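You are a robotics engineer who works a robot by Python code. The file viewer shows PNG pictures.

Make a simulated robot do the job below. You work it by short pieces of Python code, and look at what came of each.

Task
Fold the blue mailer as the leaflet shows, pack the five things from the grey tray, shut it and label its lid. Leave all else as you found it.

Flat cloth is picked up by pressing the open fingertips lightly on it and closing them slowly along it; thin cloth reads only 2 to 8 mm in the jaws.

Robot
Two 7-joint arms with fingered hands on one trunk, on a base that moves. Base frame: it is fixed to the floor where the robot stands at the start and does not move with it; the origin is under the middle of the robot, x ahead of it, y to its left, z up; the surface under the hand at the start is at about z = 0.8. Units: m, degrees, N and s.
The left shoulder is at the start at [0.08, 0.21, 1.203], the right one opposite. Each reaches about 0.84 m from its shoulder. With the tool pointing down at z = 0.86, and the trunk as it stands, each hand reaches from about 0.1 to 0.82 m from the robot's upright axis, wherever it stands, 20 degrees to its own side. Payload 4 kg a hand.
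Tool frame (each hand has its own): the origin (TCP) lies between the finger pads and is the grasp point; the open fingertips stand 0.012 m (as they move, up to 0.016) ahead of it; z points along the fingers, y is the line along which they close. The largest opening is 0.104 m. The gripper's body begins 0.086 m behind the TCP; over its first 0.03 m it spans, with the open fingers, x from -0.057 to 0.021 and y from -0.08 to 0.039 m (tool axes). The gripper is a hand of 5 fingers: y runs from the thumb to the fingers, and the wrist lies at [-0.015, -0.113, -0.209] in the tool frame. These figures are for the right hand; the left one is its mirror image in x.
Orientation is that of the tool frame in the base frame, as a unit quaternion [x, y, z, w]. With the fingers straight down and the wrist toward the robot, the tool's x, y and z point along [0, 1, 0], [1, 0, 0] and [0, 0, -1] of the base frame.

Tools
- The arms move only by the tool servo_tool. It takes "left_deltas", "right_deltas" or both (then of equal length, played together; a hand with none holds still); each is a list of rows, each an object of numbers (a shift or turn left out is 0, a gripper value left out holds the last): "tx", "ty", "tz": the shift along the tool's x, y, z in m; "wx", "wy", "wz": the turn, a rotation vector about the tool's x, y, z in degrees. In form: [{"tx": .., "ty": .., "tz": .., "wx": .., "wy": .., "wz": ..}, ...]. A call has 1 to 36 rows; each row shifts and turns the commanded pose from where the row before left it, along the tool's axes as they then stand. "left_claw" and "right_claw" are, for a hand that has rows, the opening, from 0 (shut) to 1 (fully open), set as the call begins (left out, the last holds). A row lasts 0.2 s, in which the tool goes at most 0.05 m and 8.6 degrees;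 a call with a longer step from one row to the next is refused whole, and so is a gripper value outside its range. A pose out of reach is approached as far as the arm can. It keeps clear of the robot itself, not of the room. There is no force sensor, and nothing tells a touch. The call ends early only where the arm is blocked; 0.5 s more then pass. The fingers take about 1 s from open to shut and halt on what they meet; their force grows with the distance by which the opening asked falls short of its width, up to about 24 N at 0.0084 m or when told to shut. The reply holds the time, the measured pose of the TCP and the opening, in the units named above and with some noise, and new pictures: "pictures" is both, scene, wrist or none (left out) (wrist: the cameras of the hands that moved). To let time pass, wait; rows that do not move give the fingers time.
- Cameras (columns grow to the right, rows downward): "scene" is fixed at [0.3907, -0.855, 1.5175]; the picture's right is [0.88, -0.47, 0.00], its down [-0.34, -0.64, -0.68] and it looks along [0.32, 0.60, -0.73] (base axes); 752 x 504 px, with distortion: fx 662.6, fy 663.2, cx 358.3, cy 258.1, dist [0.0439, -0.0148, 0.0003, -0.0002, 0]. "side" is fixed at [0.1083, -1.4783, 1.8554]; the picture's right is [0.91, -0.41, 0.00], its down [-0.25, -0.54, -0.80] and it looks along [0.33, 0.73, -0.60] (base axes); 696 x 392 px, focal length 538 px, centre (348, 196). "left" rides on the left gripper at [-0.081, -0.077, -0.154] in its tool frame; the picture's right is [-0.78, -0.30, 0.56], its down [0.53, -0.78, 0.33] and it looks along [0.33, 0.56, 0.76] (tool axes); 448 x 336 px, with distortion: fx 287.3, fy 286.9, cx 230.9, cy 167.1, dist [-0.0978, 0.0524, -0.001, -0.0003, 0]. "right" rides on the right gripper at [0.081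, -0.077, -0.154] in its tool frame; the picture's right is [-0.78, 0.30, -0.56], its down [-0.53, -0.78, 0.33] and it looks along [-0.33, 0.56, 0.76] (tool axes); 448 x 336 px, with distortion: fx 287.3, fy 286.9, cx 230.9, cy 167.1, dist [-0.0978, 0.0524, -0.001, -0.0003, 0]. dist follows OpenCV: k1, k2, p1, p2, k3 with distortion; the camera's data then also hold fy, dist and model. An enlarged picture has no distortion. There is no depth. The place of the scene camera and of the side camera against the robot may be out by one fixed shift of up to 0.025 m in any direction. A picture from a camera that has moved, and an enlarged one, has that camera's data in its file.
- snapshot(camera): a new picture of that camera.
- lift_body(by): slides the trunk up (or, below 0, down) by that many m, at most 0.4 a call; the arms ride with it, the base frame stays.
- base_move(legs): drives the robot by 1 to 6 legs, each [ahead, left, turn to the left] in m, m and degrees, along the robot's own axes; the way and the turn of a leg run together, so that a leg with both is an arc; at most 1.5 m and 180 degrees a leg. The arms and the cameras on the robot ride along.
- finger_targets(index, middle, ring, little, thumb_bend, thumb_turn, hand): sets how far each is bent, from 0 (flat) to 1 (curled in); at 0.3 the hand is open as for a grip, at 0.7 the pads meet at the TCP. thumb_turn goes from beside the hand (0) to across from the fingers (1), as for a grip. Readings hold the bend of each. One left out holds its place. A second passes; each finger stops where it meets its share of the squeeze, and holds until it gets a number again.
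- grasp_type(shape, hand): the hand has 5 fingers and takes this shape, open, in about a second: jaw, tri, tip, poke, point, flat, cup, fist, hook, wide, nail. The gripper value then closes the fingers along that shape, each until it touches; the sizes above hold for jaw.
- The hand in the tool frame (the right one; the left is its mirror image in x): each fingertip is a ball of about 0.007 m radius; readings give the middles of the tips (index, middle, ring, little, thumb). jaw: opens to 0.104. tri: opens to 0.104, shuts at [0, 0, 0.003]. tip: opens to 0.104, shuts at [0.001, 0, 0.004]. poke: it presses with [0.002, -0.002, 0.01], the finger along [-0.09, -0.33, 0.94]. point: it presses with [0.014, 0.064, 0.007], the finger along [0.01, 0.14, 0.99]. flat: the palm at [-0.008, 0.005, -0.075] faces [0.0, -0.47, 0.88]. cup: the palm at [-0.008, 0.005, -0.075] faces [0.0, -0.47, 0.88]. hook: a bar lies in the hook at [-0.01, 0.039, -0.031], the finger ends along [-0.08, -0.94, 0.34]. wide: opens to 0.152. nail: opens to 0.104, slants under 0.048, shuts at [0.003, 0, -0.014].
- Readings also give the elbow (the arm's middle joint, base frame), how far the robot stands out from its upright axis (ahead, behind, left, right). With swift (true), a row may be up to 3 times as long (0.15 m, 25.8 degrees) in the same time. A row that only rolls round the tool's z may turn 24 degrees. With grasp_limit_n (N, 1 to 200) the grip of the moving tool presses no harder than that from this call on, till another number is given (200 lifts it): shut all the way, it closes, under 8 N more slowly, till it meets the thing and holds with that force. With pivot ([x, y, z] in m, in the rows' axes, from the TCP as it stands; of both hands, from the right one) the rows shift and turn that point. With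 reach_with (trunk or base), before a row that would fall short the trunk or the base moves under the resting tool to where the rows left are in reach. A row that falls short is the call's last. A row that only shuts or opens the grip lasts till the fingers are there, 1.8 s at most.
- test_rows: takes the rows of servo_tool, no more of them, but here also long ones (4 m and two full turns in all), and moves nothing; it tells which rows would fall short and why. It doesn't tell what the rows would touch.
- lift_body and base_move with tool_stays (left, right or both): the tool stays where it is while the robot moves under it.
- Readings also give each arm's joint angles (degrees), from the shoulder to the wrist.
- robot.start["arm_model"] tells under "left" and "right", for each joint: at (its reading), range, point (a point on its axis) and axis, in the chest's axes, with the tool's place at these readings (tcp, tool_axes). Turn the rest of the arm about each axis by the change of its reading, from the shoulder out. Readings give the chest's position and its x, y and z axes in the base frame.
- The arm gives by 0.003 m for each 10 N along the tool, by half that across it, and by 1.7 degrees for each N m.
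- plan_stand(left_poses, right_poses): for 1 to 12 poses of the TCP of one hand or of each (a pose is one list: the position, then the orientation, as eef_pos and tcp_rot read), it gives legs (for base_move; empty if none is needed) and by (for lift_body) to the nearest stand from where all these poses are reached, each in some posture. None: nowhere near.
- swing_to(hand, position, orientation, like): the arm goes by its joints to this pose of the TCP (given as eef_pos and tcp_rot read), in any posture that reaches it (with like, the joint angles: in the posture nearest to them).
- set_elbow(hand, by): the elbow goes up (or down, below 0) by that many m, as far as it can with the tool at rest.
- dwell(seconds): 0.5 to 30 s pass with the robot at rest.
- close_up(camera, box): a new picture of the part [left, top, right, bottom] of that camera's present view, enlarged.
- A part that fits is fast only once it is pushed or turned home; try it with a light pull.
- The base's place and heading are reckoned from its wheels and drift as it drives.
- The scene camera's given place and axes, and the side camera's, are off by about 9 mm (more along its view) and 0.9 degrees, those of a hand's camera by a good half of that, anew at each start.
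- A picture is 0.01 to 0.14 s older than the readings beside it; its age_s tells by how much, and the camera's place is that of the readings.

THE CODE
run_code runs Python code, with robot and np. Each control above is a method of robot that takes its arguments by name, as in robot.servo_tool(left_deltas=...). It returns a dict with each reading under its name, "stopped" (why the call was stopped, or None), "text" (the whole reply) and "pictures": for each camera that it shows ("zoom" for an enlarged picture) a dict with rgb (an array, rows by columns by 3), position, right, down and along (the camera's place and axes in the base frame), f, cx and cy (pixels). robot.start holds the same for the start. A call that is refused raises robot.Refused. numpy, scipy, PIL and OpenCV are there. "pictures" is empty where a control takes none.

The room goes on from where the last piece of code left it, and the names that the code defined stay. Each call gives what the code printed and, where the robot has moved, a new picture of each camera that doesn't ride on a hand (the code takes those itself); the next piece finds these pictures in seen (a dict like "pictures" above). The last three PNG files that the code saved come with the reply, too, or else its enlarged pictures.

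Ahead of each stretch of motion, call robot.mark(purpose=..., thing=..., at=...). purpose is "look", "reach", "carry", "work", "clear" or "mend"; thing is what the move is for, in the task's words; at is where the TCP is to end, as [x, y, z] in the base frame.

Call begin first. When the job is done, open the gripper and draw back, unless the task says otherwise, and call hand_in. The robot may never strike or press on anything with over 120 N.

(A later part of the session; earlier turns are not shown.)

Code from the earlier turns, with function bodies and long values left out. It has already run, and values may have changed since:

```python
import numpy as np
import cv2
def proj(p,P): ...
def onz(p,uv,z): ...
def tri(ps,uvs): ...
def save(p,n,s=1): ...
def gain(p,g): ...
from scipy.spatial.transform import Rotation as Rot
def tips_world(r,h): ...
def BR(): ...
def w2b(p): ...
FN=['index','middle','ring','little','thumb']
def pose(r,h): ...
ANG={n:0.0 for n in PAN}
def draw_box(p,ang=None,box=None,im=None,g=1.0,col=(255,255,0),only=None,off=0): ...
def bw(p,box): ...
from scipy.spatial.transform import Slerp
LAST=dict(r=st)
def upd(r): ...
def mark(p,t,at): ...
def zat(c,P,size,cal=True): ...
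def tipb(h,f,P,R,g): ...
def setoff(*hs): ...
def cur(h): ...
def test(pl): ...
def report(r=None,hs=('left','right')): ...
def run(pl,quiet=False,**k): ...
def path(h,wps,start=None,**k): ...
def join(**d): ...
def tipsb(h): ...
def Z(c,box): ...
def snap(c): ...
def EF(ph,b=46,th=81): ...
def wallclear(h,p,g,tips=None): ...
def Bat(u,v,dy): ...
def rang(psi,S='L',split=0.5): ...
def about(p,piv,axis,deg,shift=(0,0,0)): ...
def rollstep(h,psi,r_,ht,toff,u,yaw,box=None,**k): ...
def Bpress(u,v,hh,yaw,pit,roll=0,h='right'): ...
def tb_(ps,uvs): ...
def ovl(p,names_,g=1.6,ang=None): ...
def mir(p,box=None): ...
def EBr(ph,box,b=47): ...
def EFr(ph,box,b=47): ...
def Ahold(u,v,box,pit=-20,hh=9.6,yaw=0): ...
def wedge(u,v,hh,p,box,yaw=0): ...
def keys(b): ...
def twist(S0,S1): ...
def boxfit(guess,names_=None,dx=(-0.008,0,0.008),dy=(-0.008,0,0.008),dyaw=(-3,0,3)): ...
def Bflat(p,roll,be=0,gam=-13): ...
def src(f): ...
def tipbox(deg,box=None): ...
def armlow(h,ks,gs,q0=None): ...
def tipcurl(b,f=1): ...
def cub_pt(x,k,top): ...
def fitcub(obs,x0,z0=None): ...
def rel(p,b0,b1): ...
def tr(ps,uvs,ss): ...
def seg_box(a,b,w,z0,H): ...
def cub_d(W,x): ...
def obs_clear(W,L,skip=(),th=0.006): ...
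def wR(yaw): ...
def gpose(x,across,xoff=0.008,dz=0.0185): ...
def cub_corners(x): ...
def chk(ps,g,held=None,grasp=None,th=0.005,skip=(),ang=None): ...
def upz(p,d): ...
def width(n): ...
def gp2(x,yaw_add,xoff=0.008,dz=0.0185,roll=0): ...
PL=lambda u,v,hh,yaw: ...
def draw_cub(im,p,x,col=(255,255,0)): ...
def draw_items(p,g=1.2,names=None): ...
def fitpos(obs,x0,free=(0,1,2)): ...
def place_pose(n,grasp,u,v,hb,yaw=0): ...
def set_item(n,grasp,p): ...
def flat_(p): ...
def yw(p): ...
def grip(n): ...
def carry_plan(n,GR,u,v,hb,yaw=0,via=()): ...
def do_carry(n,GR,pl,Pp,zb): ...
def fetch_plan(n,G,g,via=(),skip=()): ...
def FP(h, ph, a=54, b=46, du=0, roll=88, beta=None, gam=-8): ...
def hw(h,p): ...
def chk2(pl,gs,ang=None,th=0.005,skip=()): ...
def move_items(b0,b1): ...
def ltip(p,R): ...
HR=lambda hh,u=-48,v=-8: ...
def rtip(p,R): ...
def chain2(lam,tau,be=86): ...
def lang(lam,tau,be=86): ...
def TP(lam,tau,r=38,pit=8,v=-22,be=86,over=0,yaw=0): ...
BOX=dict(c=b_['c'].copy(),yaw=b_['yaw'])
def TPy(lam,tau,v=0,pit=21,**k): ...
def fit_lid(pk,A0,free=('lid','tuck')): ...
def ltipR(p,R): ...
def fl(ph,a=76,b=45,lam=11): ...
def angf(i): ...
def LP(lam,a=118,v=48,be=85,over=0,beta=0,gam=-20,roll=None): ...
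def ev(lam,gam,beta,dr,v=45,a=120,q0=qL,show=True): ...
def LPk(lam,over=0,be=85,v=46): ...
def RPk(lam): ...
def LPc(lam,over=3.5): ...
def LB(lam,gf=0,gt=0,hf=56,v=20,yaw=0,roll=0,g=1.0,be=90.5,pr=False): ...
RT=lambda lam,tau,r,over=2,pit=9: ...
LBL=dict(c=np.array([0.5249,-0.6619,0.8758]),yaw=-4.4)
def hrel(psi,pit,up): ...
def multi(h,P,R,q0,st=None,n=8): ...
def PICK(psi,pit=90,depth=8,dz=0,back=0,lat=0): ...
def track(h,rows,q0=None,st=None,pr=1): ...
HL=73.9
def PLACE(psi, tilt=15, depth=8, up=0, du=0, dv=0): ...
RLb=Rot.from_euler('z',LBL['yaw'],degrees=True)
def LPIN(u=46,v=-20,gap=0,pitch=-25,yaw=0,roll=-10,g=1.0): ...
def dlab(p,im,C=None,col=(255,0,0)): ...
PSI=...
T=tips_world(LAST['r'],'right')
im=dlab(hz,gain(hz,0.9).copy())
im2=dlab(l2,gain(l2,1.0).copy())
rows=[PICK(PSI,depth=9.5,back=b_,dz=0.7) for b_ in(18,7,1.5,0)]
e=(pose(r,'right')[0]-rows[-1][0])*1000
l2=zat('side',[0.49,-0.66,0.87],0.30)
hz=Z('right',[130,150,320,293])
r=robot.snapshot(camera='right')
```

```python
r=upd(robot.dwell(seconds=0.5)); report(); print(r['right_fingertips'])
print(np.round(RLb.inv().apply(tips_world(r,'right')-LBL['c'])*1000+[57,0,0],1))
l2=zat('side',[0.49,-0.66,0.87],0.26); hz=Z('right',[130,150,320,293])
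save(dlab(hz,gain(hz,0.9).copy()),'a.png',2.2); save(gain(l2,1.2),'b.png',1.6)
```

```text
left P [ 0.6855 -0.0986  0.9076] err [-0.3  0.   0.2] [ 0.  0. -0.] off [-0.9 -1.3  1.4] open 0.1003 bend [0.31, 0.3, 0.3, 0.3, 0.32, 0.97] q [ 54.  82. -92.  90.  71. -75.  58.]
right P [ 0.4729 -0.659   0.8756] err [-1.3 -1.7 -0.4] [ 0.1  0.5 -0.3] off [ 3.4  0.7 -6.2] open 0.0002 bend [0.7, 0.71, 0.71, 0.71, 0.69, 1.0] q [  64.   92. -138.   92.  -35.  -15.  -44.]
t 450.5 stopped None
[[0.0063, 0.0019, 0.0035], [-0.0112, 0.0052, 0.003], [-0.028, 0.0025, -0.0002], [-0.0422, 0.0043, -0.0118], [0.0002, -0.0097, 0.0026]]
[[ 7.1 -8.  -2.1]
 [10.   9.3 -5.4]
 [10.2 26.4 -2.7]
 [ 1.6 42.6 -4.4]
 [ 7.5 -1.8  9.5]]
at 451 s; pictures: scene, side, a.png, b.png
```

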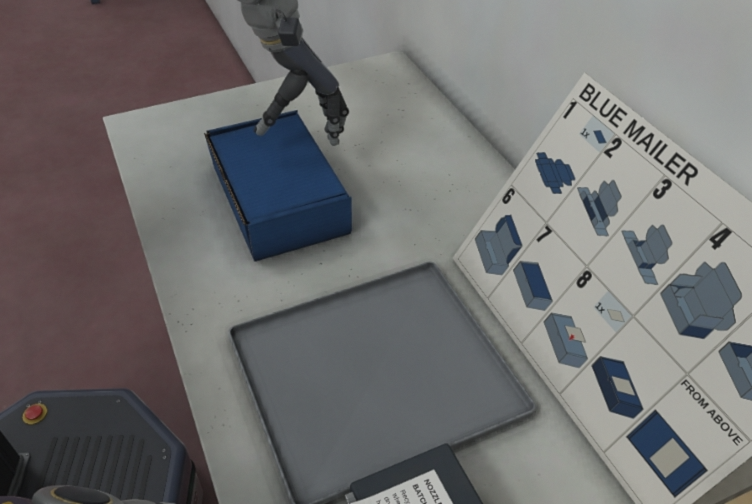

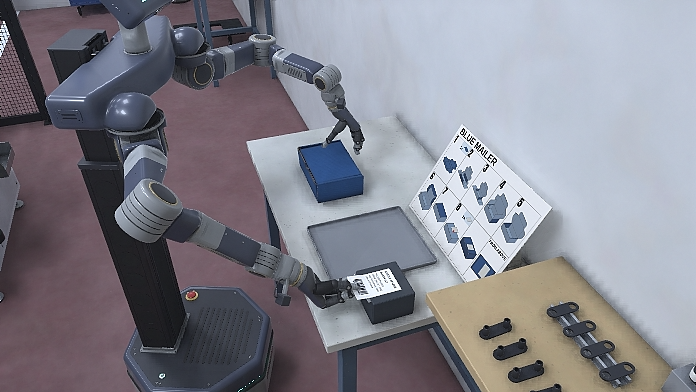

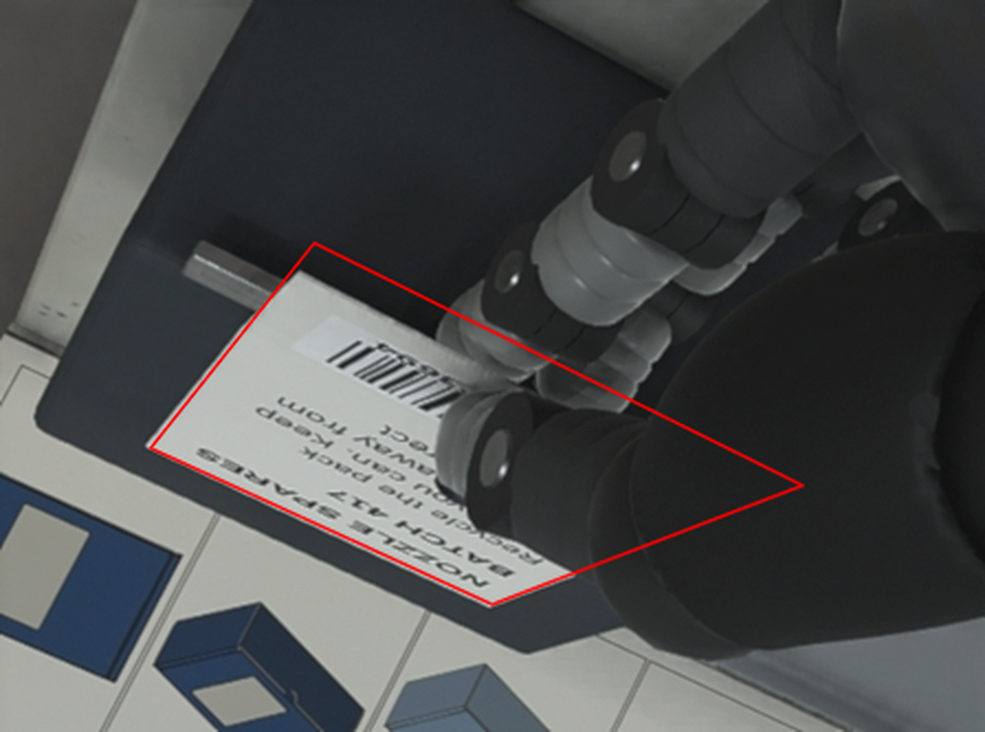

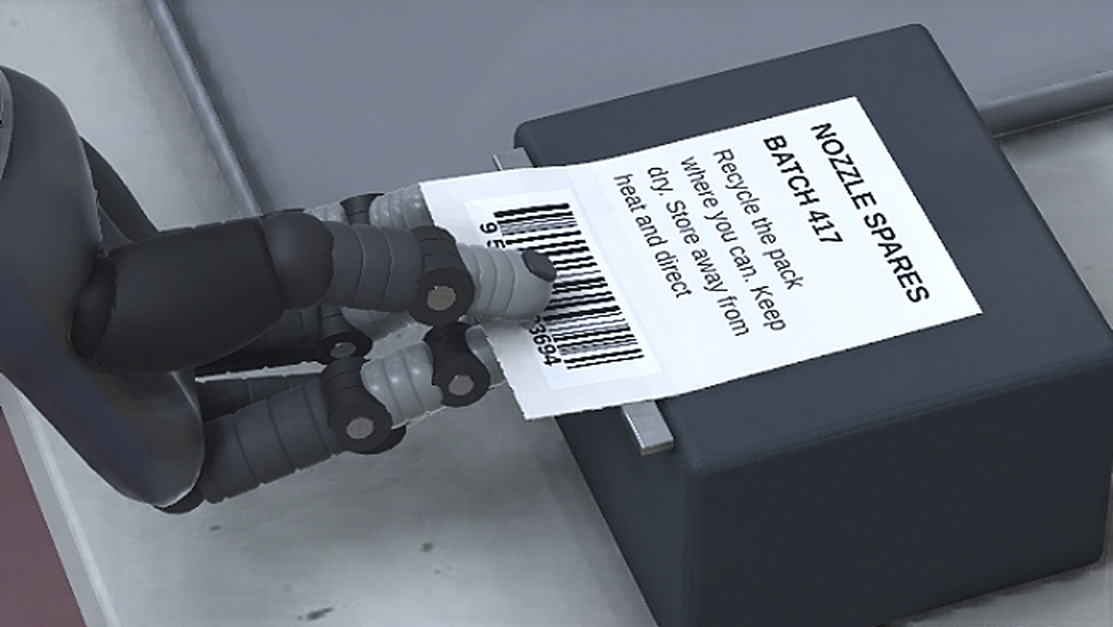

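```python
def PEEL(x,z,tilt,lat=0):
    R=RLb*Rot.from_euler('y',tilt,degrees=True)*hrel(PSI,90,1)
    return LBL['c']+RLb.apply([(-57+9.5+x)/1000,lat/1000,(0.7+z)/1000])-R.apply([0,-0.0005,0.0035]),R
rows=[PEEL(0.5,5,3),PEEL(1.5,12,7),PEEL(3,20,12),PEEL(5.5,29,17)]
mark('carry','label',rows[-1][0])
r=run(dict(right=rows)); print(r['right_fingertips'])
l2=zat('side',[0.50,-0.66,0.88],0.26); hz=Z('right',[110,150,320,308])
save(gain(hz,0.9),'a.png',2.2); save(gain(l2,1.1),'b.png',1.6)
```

```text
left P [ 0.6856 -0.0987  0.9076] err [-0.2 -0.1  0.2] [ 0.  0. -0.] off [-0.9 -1.3  1.4] open 0.1003 bend [0.31, 0.3, 0.3, 0.3, 0.32, 0.97] q [ 54.  83. -92.  90.  71. -75.  58.]
right P [ 0.48   -0.6592  0.9048] err [ 0.3 -1.5 -1.2] [ 0.1  0.2 -0.3] off [ 3.4  0.7 -6.2] open 0.0002 bend [0.71, 0.71, 0.72, 0.72, 0.7, 1.0] q [  63.   99. -124.   93.   72.  -23. -147.]
t 453.6 stopped None
[[0.0089, 0.0033, 0.0043], [-0.0109, 0.0038, 0.0027], [-0.0275, -0.0007, 0.0005], [-0.042, 0.0019, -0.0126], [0.0005, -0.0073, 0.0015]]
at 454 s; pictures: scene, side, a.png, b.png
```

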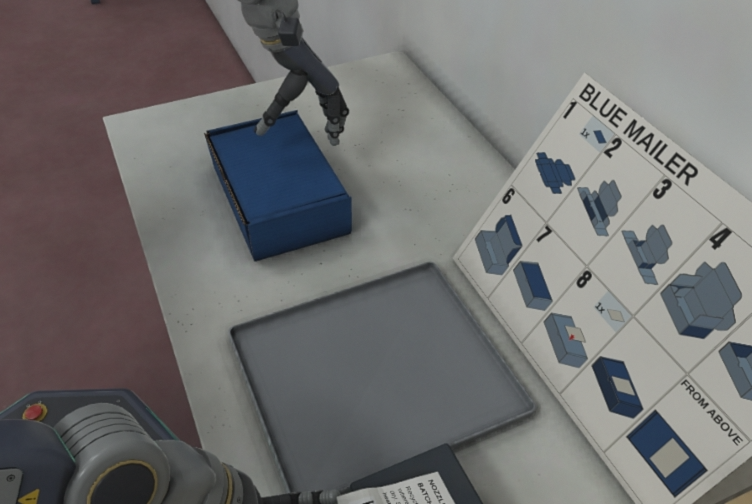

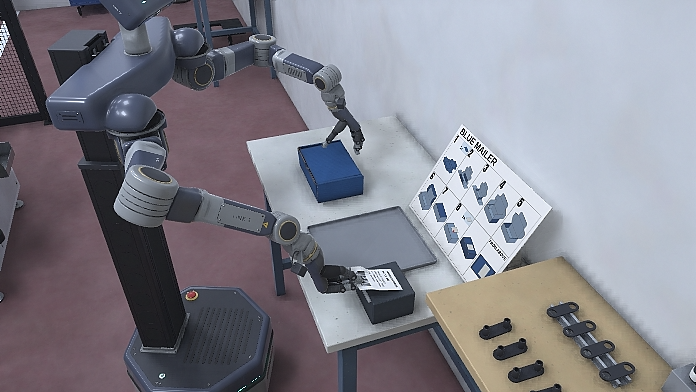

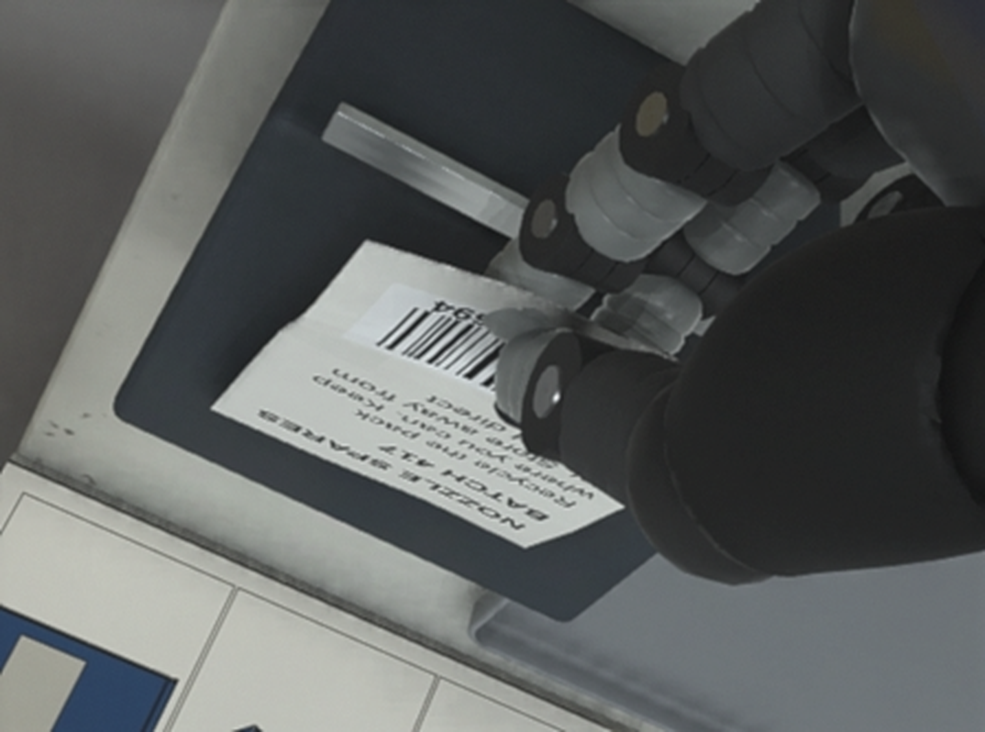

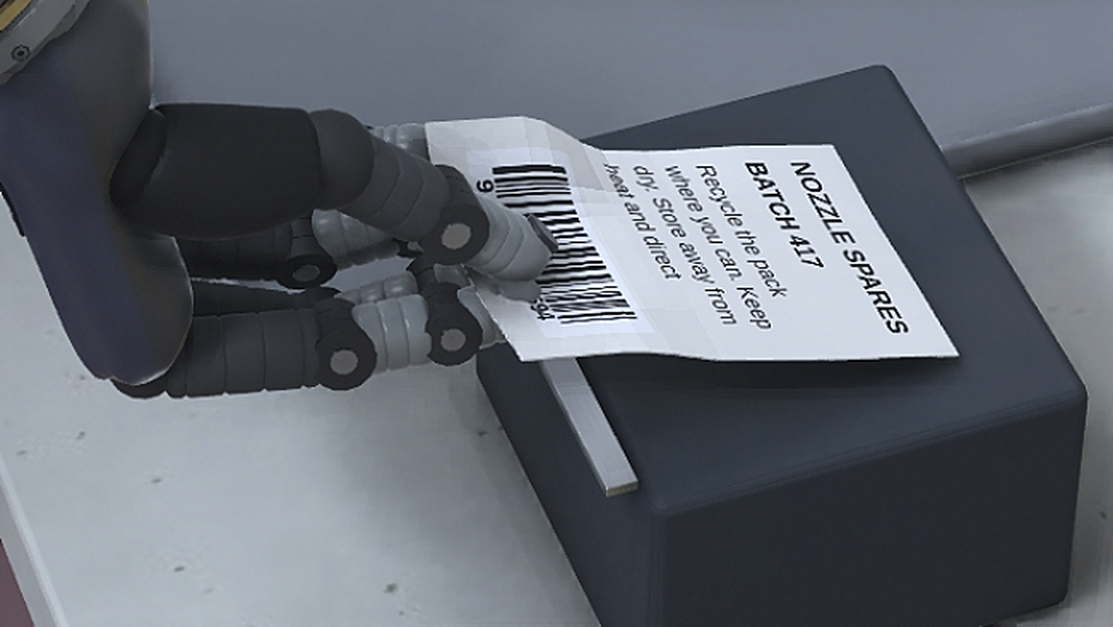

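```python
rows=[PEEL(6,40,16),PEEL(8,58,14,lat=6),PEEL(12,76,12,lat=20),PEEL(18,88,11,lat=45),PEEL(26,95,10,lat=80)]
if test(dict(right=rows)):
    mark('carry','label',PLACE(PSI)[0])
    r=run(dict(right=rows),grasp_limit_n=8); print(r['right_fingertips'])
    c=pose(r,'right')[0]+[0.04,0,-0.01]
    l2=zat('side',c,0.26); hz=Z('right',[90,150,338,336]); l3=zat('scene',c,0.26)
    save(gain(hz,0.9),'a.png',2.2); save(gain(l2,1.1),'b.png',1.6); save(gain(l3,1.3),'c.png',1.5)
```

```text
test: 5 rows; every row is in reach
left P [ 0.6862 -0.0982  0.9073] err [ 0.4  0.4 -0.1] [ 0.  0. -0.] off [-0.9 -1.3  1.4] open 0.1003 bend [0.31, 0.3, 0.3, 0.3, 0.32, 0.97] q [ 54.  83. -92.  90.  71. -75.  58.]
right P [ 0.5033 -0.5778  0.9748] err [-2.9  1.8  3.2] [ 0.4  0.2 -0.3] off [ 3.4  0.7 -6.2] open 0.0002 bend [0.71, 0.71, 0.72, 0.72, 0.7, 1.0] q [  65.   98. -110.  109.   54.  -36. -125.]
t 455.1 stopped None
[[0.0065, 0.0024, 0.0039], [-0.0109, 0.0038, 0.0027], [-0.0275, -0.0007, 0.0005], [-0.042, 0.0019, -0.0126], [-0.0004, -0.0084, 0.003]]
at 455 s; pictures: scene, side, a.png, b.png, c.png
```

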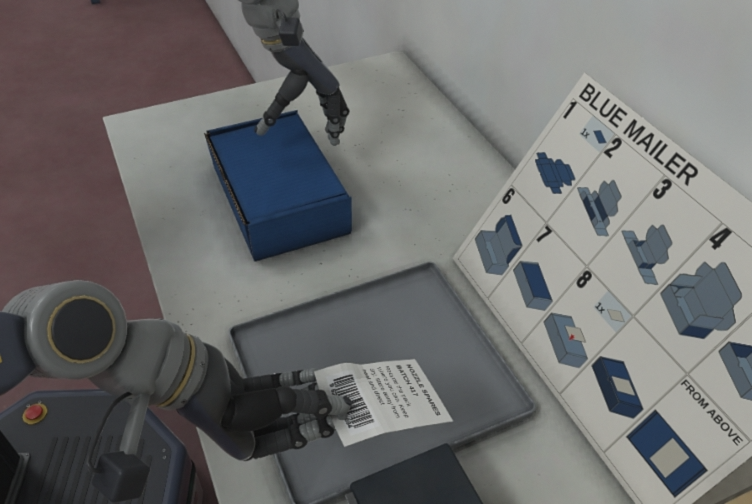

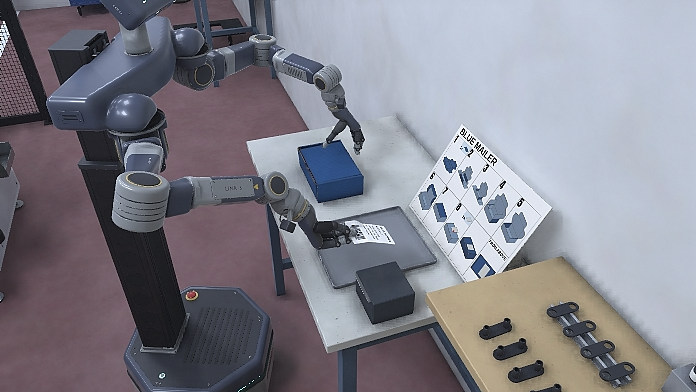

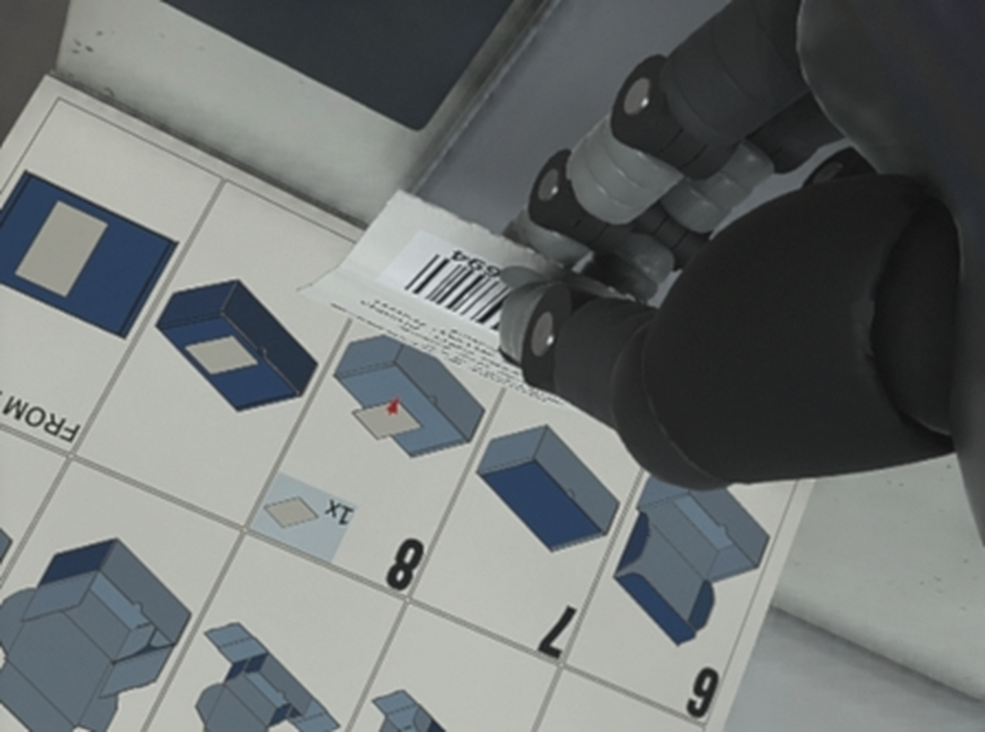

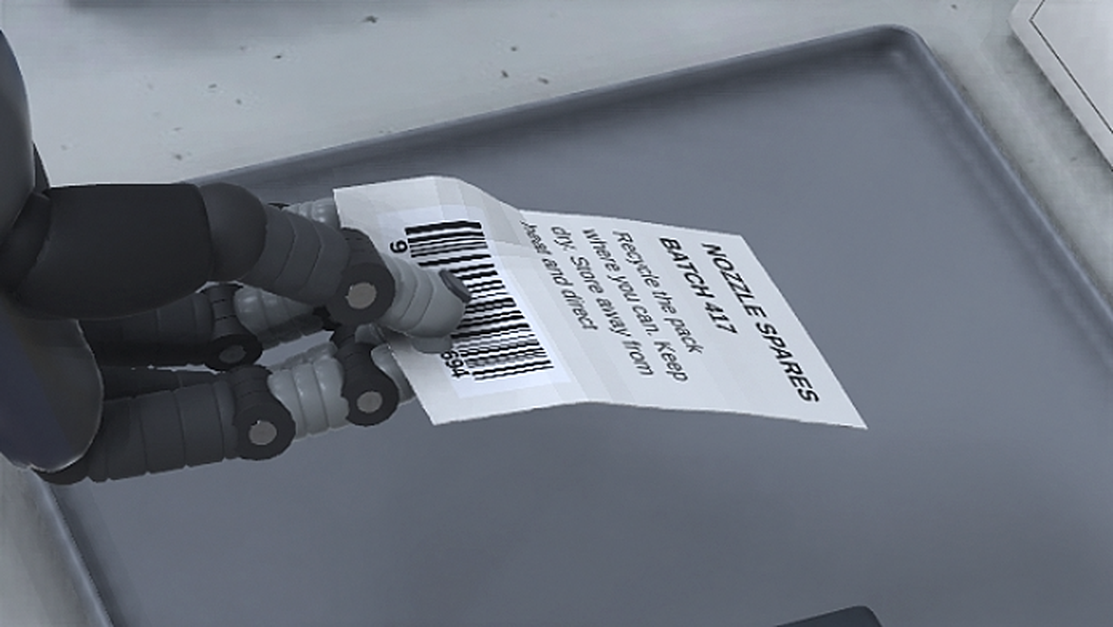

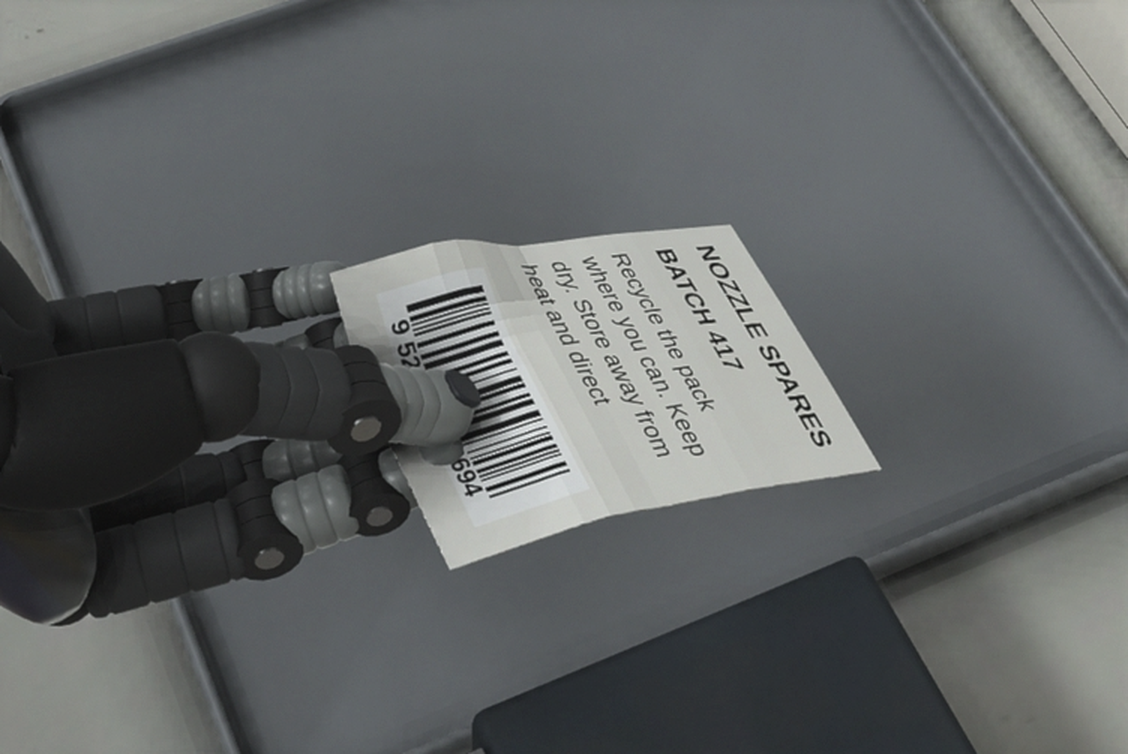

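```python
def corners(ps,sc,uvs):
    out=[]
    for row in uvs:
        X,e=tri([p for p,u in zip(ps,row) if u],[np.array(u)/s for u,s in zip(row,sc) if u]); out.append(X); print(np.round(X*1000,1),np.round(np.array(e)*1000,1))
    return np.array(out)
C4=corners([l2,l3,hz],[1.6,1.5,2.2],[[(743,235),(731,225),None],[(867,429),(881,469),None],[(436,425),(450,570),None],[(333,189),(331,274),None]])
print(np.linalg.norm(C4-np.roll(C4,1,0),axis=1)*1000, proj(hz,C4)*2.2)
C4b=corners([l2,l3,hz],[1.6,1.5,2.2],[[(867,429),(881,469),(298,291)],[(436,425),(450,570),(401,190)]])
P,R=pose(LAST['r'],'right'); CT=R.inv().apply(C4-P); print(np.round(CT*1000,1))
print(np.round(RLb.inv().apply(C4-P)*1000,1))
e=C4[0]-C4[1]; print('rear edge yaw',np.degrees(np.arctan2(e[1],e[0]))-90,'slope',np.degrees(np.arcsin(e[2]/np.linalg.norm(e))))
e=C4[3]-C4[2]; print('front edge yaw',np.degrees(np.arctan2(e[1],e[0]))-90,'slope',np.degrees(np.arcsin(e[2]/np.linalg.norm(e))))
e=C4[:2].mean(0)-C4[2:].mean(0); print('axis yaw',np.degrees(np.arctan2(e[1],e[0])),'slope',np.degrees(np.arcsin(e[2]/np.linalg.norm(e))))
```

```text
[ 607.8 -547.3  944.9] [0.1 0.1]
[ 602.3 -622.2  945.1] [0.1 0.1]
[ 495.  -613.7  978.5] [0.2 0.2]
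[ 501.4 -542.8  991.7] [0.2 0.2]
[116.4028  75.0579 112.7152  72.4262] [[551.5691 409.9911]
 [299.3826 294.5875]
 [399.22   196.4311]
 [741.7963 438.2348]]
[ 602.2 -622.4  944.9] [0.3 0.4 0.7]
[ 495.1 -613.5  977.7] [0.5 0.2 0.6]
[[-58.1  11.5  96.1]
 [ 15.5  10.7 110.9]
 [ 36.9  -3.    1.1]
 [-32.7 -15.6 -14.2]]
[[101.9  38.4 -29.9]
 [102.1 -36.6 -29.7]
 [ -5.5 -36.5   3.7]
 [ -4.6  34.7  16.9]]
rear edge yaw -4.218287561755986 slope -0.1324687242631096
front edge yaw -5.118151233240383 slope 10.50957886083772
axis yaw -3.4694921607120266 slope -20.531237012017638
at 455 s; pictures: none, as the robot has not moved
```

```python
setoff('right')
RE=CT[:2].mean(0)   # rear edge middle in the tool frame
def LAY(tilt=16,up=0,du=0,dv=0,dyaw=0):
    R=BR()*Rot.from_euler('z',dyaw,degrees=True)*Rot.from_euler('y',tilt,degrees=True)*hrel(PSI,90,1)
    return bw([57+du,-20+dv,HL+up],BOX)-R.apply(RE),R
k1=LAY(15,up=13); print((w2b(k1[0])*1000).round(1))
k0=cur('right'); sl=Slerp([0,1],Rot.concatenate([k0[1],k1[1]]))
Rr=path('right',[(np.array([0.55,-0.42,0.965]),sl(0.3)),(k1[0]+[-0.008,-0.12,0.014],sl(0.8)),k1+(0.028,)],step=0.04)
kl=LPIN(u=60,gap=42,pitch=-25,roll=-8); print((w2b(kl[0])*1000).round(),[tipb('left',f,*kl,1.0) for f in FN])
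L=path('left',[kl],step=0.012); print(len(Rr),len(L))
pl=join(left=L,right=Rr); chk2(pl,dict(left=1.0,right=0.0),ang=ANG,th=0.012)
print([ (w2b(P+R.apply(RE))*1000).round() for P,R in Rr[-6:]])
ok=test(pl)
print('final'); chk2(dict(left=[LPIN(u=44,gap=0,pitch=-25,roll=-8)],right=[LAY(16,up=-5)]),dict(left=1.0,right=0.0),ang=ANG,th=0.012)
if ok:
    mark('carry','label',LAY()[0])
    r=run(pl)
    c=bw([5,-20,85],BOX); l2=zat('side',c,0.33); l3=zat('scene',c,0.33); h1=snap('left'); h2=snap('right')
    TG=np.array([bw([u_,v_,HL],BOX) for u_,v_ in((57,18),(57,-58),(-57,-58),(-57,18))])
    save(dlab(l2,gain(l2,1.1).copy(),TG),'a.png',1.6); save(dlab(l3,gain(l3,1.4).copy(),TG),'b.png',1.5)
    save(np.hstack([dlab(h1,draw_box(h1,only=['lid']),TG),dlab(h2,draw_box(h2,only=['lid']),TG)]),'c.png',1.8)
```

```text
[-42.2 -21.2 125. ]
[115. -23. 101.] [array([165., -33.,  74.]), array([166., -16.,  71.]), array([169.,   1.,  72.]), array([175.,  19.,  87.]), array([ 60., -20., 123.])]
14 7
  12 L [] R ['front:middle 12']
  13 L [] R ['front:middle 10']
[array([  61., -152.,  104.]), array([  61., -121.,  100.]), array([ 61., -93.,  96.]), array([ 60., -66.,  93.]), array([ 59., -42.,  89.]), array([ 57., -20.,  87.])]
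test: 14 rows; every row is in reach
final
  0 L ['lid:thumb 1'] R ['front:middle -3', 'lid:middle -1', 'tuck:middle -0']
left P [ 0.7533 -0.1361  0.8977] err [ 0.6  1.  -2.9] [-0.   0.2 -0.1] off [-0.9 -1.3  1.4] open 0.1003 bend [0.31, 0.3, 0.3, 0.3, 0.32, 0.97] q [ 40.  81. -88.  64.  78. -74.  46.]
right P [ 0.5961 -0.121   0.9292] err [-0.6 -0.8  4.2] [-0.2  0.2  0.1] off [ 0.5  2.5 -3. ] open 0.0002 bend [0.71, 0.71, 0.72, 0.72, 0.7, 1.0] q [-23.  80. -98.  79.  44. -87. -84.]
t 458.5 stopped None
at 459 s; pictures: scene, side, a.png, b.png, c.png
```

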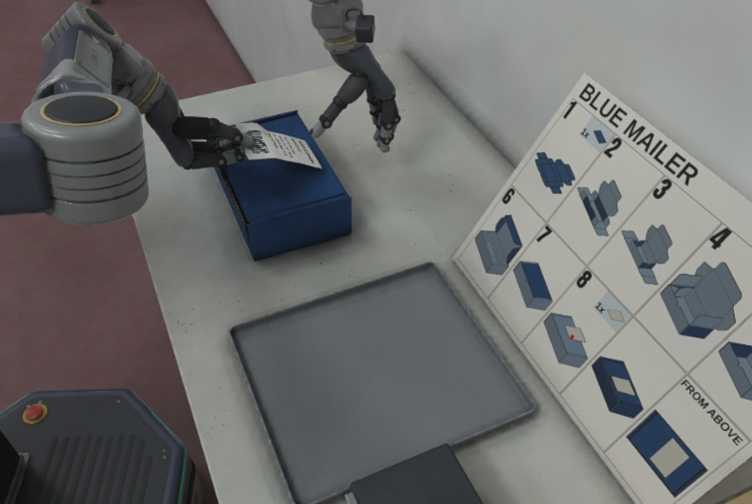

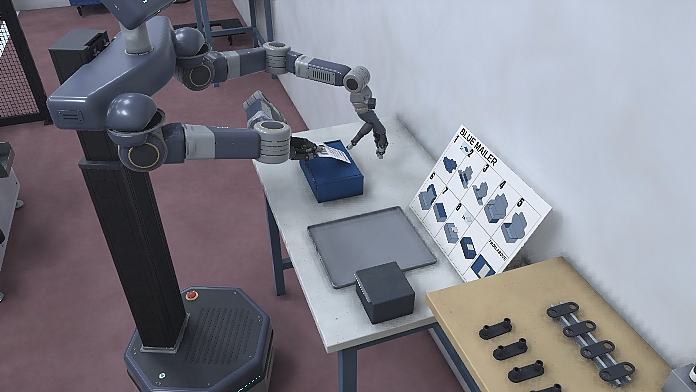

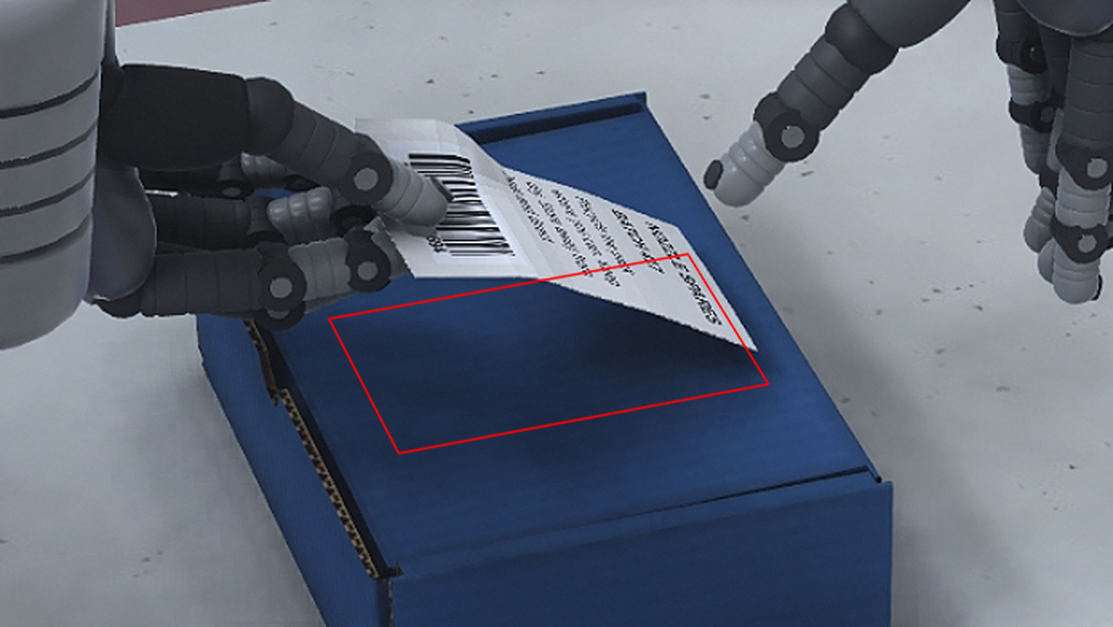

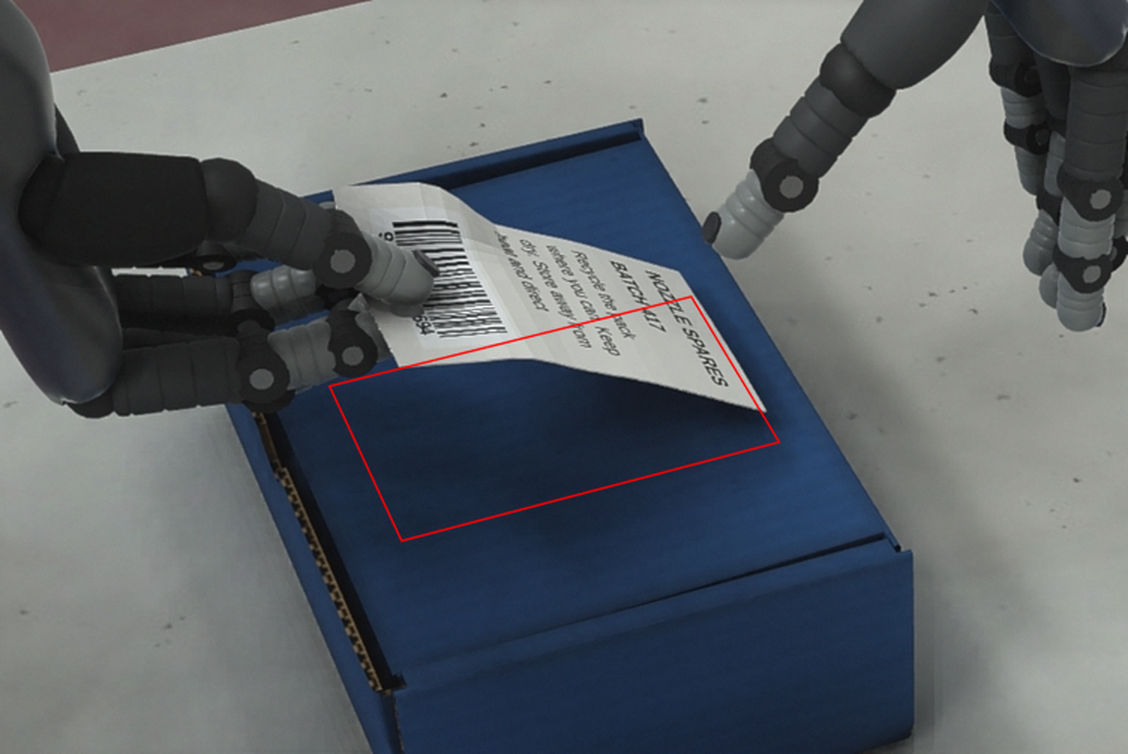

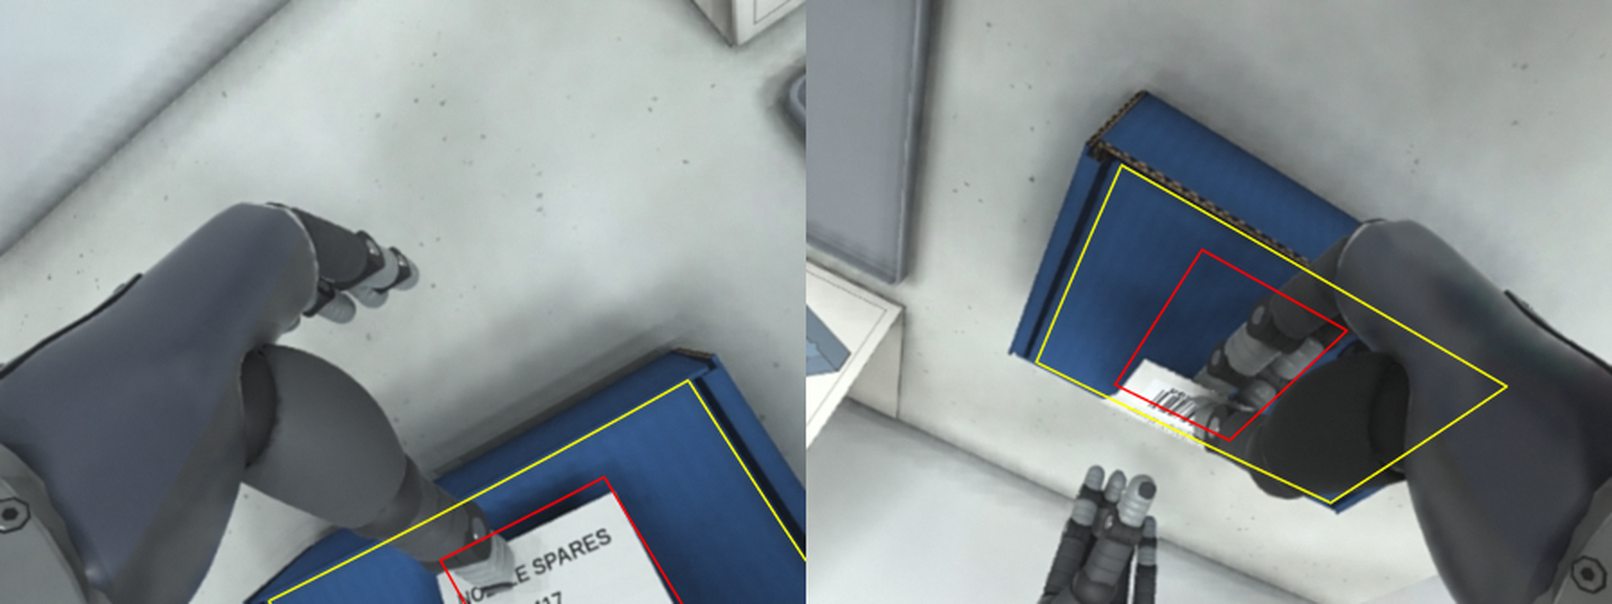

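```python
C2=corners([l2,l3,h1],[1.6,1.5,1.8],[[(676,226),(681,271),None],[(757,351),(767,412),(612,492)],[(757,351),(767,412),None],[(413,278),(399,367),None],[(355,119),(332,187),None]])
print(np.round(w2b(C2)*1000,1)); P,R=pose(LAST['r'],'right'); print(np.round(w2b(P+R.apply(CT))*1000,1), (w2b(P)*1000).round(1))
# the box itself, seen in the same pictures
B2=corners([l2,l3],[1.6,1.5],[[(891,482),(912,551)],[(645,92),(641,119)],[(392,577),(396,689)]]); print(np.round(w2b(B2)*1000,1))
for p,uv,s in((l2,[(891,482),(645,92),(392,577)],1.6),(l3,[(912,551),(641,119),(396,689)],1.5)): print(np.round(w2b(onz(p,np.array(uv)/s,0.8+0.0735))*1000,1))
```

```text
[696.  -90.5 884.5] [0.6 0.6]
[ 688.8 -166.3  886.1] [0.5 0.1 0.5]
[ 688.1 -167.2  887.1] [0.2 0.2]
[ 586.3 -152.4  930.4] [0. 0.]
[594.7 -85.5 944.7] [0.3 0.3]
[[ 53.8  17.7  84.5]
 [ 53.8 -58.4  86.1]
 [ 53.2 -59.4  87.1]
 [-49.5 -54.3 130.4]
 [-47.4  13.1 144.7]]
[[ 56.   16.6  90.4]
 [ 56.8 -58.5  91.3]
 [-47.7 -58.5 133.8]
 [-46.1  12.9 146.1]] [-42.7 -22.1 129.2]
[ 704.  -226.5  873. ] [0.2 0.2]
[726.3   5.3 872.6] [0.1 0.1]
[ 555.6 -208.6  870.7] [0.1 0.1]
[[  74.7 -116.8   73. ]
 [  74.9  116.    72.6]
 [ -74.8 -113.1   70.7]]
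[[  74.2 -117.5   73.5]
 [  74.6  114.5   73.5]
 [ -75.7 -117.    73.5]]
[[  74.7 -117.4   73.5]
 [  74.5  114.8   73.5]
 [ -75.3 -116.    73.5]]
at 459 s; pictures: none, as the robot has not moved
```

```python
setoff('left','right')
def RH(u,h,tilt,v=-21.8): return bw([u,v,h],BOX),BR()*Rot.from_euler('y',tilt,degrees=True)*hrel(PSI,90,1)
Rr=[RH(-39.8,127.5,17),RH(-37.2,125,19),RH(-36,122.8,20),RH(-35.5,121,20),RH(-35,119,20),RH(-34.5,118,20),RH(-34.5,118,20)]
L=[LPIN(u=u_,gap=g_,pitch=-25,roll=-8) for u_,g_ in((57,35),(53,27),(49,17),(46,7),(45,0),(44.5,-4),(44.5,-5.5))]
pl=dict(left=L,right=Rr); chk2(pl,dict(left=1.0,right=0.0),ang=ANG,th=0.008)
if test(pl):
    mark('work','label',Rr[-1][0])
    r=run(pl); print(tipsb('left'),tipsb('right'))
    c=bw([5,-20,85],BOX); l2=zat('side',c,0.30); l3=zat('scene',c,0.30); h1=snap('left'); h2=snap('right')
    save(dlab(l2,gain(l2,1.1).copy(),TG),'a.png',1.6); save(dlab(l3,gain(l3,1.4).copy(),TG),'b.png',1.5)
    save(np.hstack([dlab(h1,gain(h1,1.0).copy(),TG),dlab(h2,gain(h2,1.0).copy(),TG)]),'c.png',1.8)
```

```text
4 L ['lid:thumb 1'] R ['front:middle 8']
  5 L ['lid:thumb -3'] R ['front:middle 7']
  6 L ['lid:thumb -4'] R ['front:middle 7']
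test: 7 rows; every row is in reach
left P [ 0.7365 -0.1347  0.8576] err [-0.8  0.9  4.5] [-0.1  0.3 -0. ] off [-0.3 -0.3 -1.5] open 0.1029 bend [0.31, 0.3, 0.3, 0.3, 0.33, 0.97] q [ 42.  76. -90.  67.  74. -71.  48.]
right P [ 0.6044 -0.1224  0.9204] err [ 0.1 -0.9  2.4] [ 0.1 -0.1 -0.1] off [-0.1  1.6  1.2] open 0.0002 bend [0.71, 0.71, 0.72, 0.72, 0.7, 1.0] q [-23.  80. -96.  75.  48. -86. -89.]
t 461.1 stopped None
[[148. -32.  32.]
 [150. -16.  27.]
 [152.   2.  28.]
 [158.  19.  45.]
 [ 43. -19.  82.]] [[-33. -30. 117.]
 [-31. -12. 115.]
 [-29.   4. 119.]
 [-39.  21. 120.]
 [-29. -23. 127.]]
at 461 s; pictures: scene, side, a.png, b.png, c.png
```

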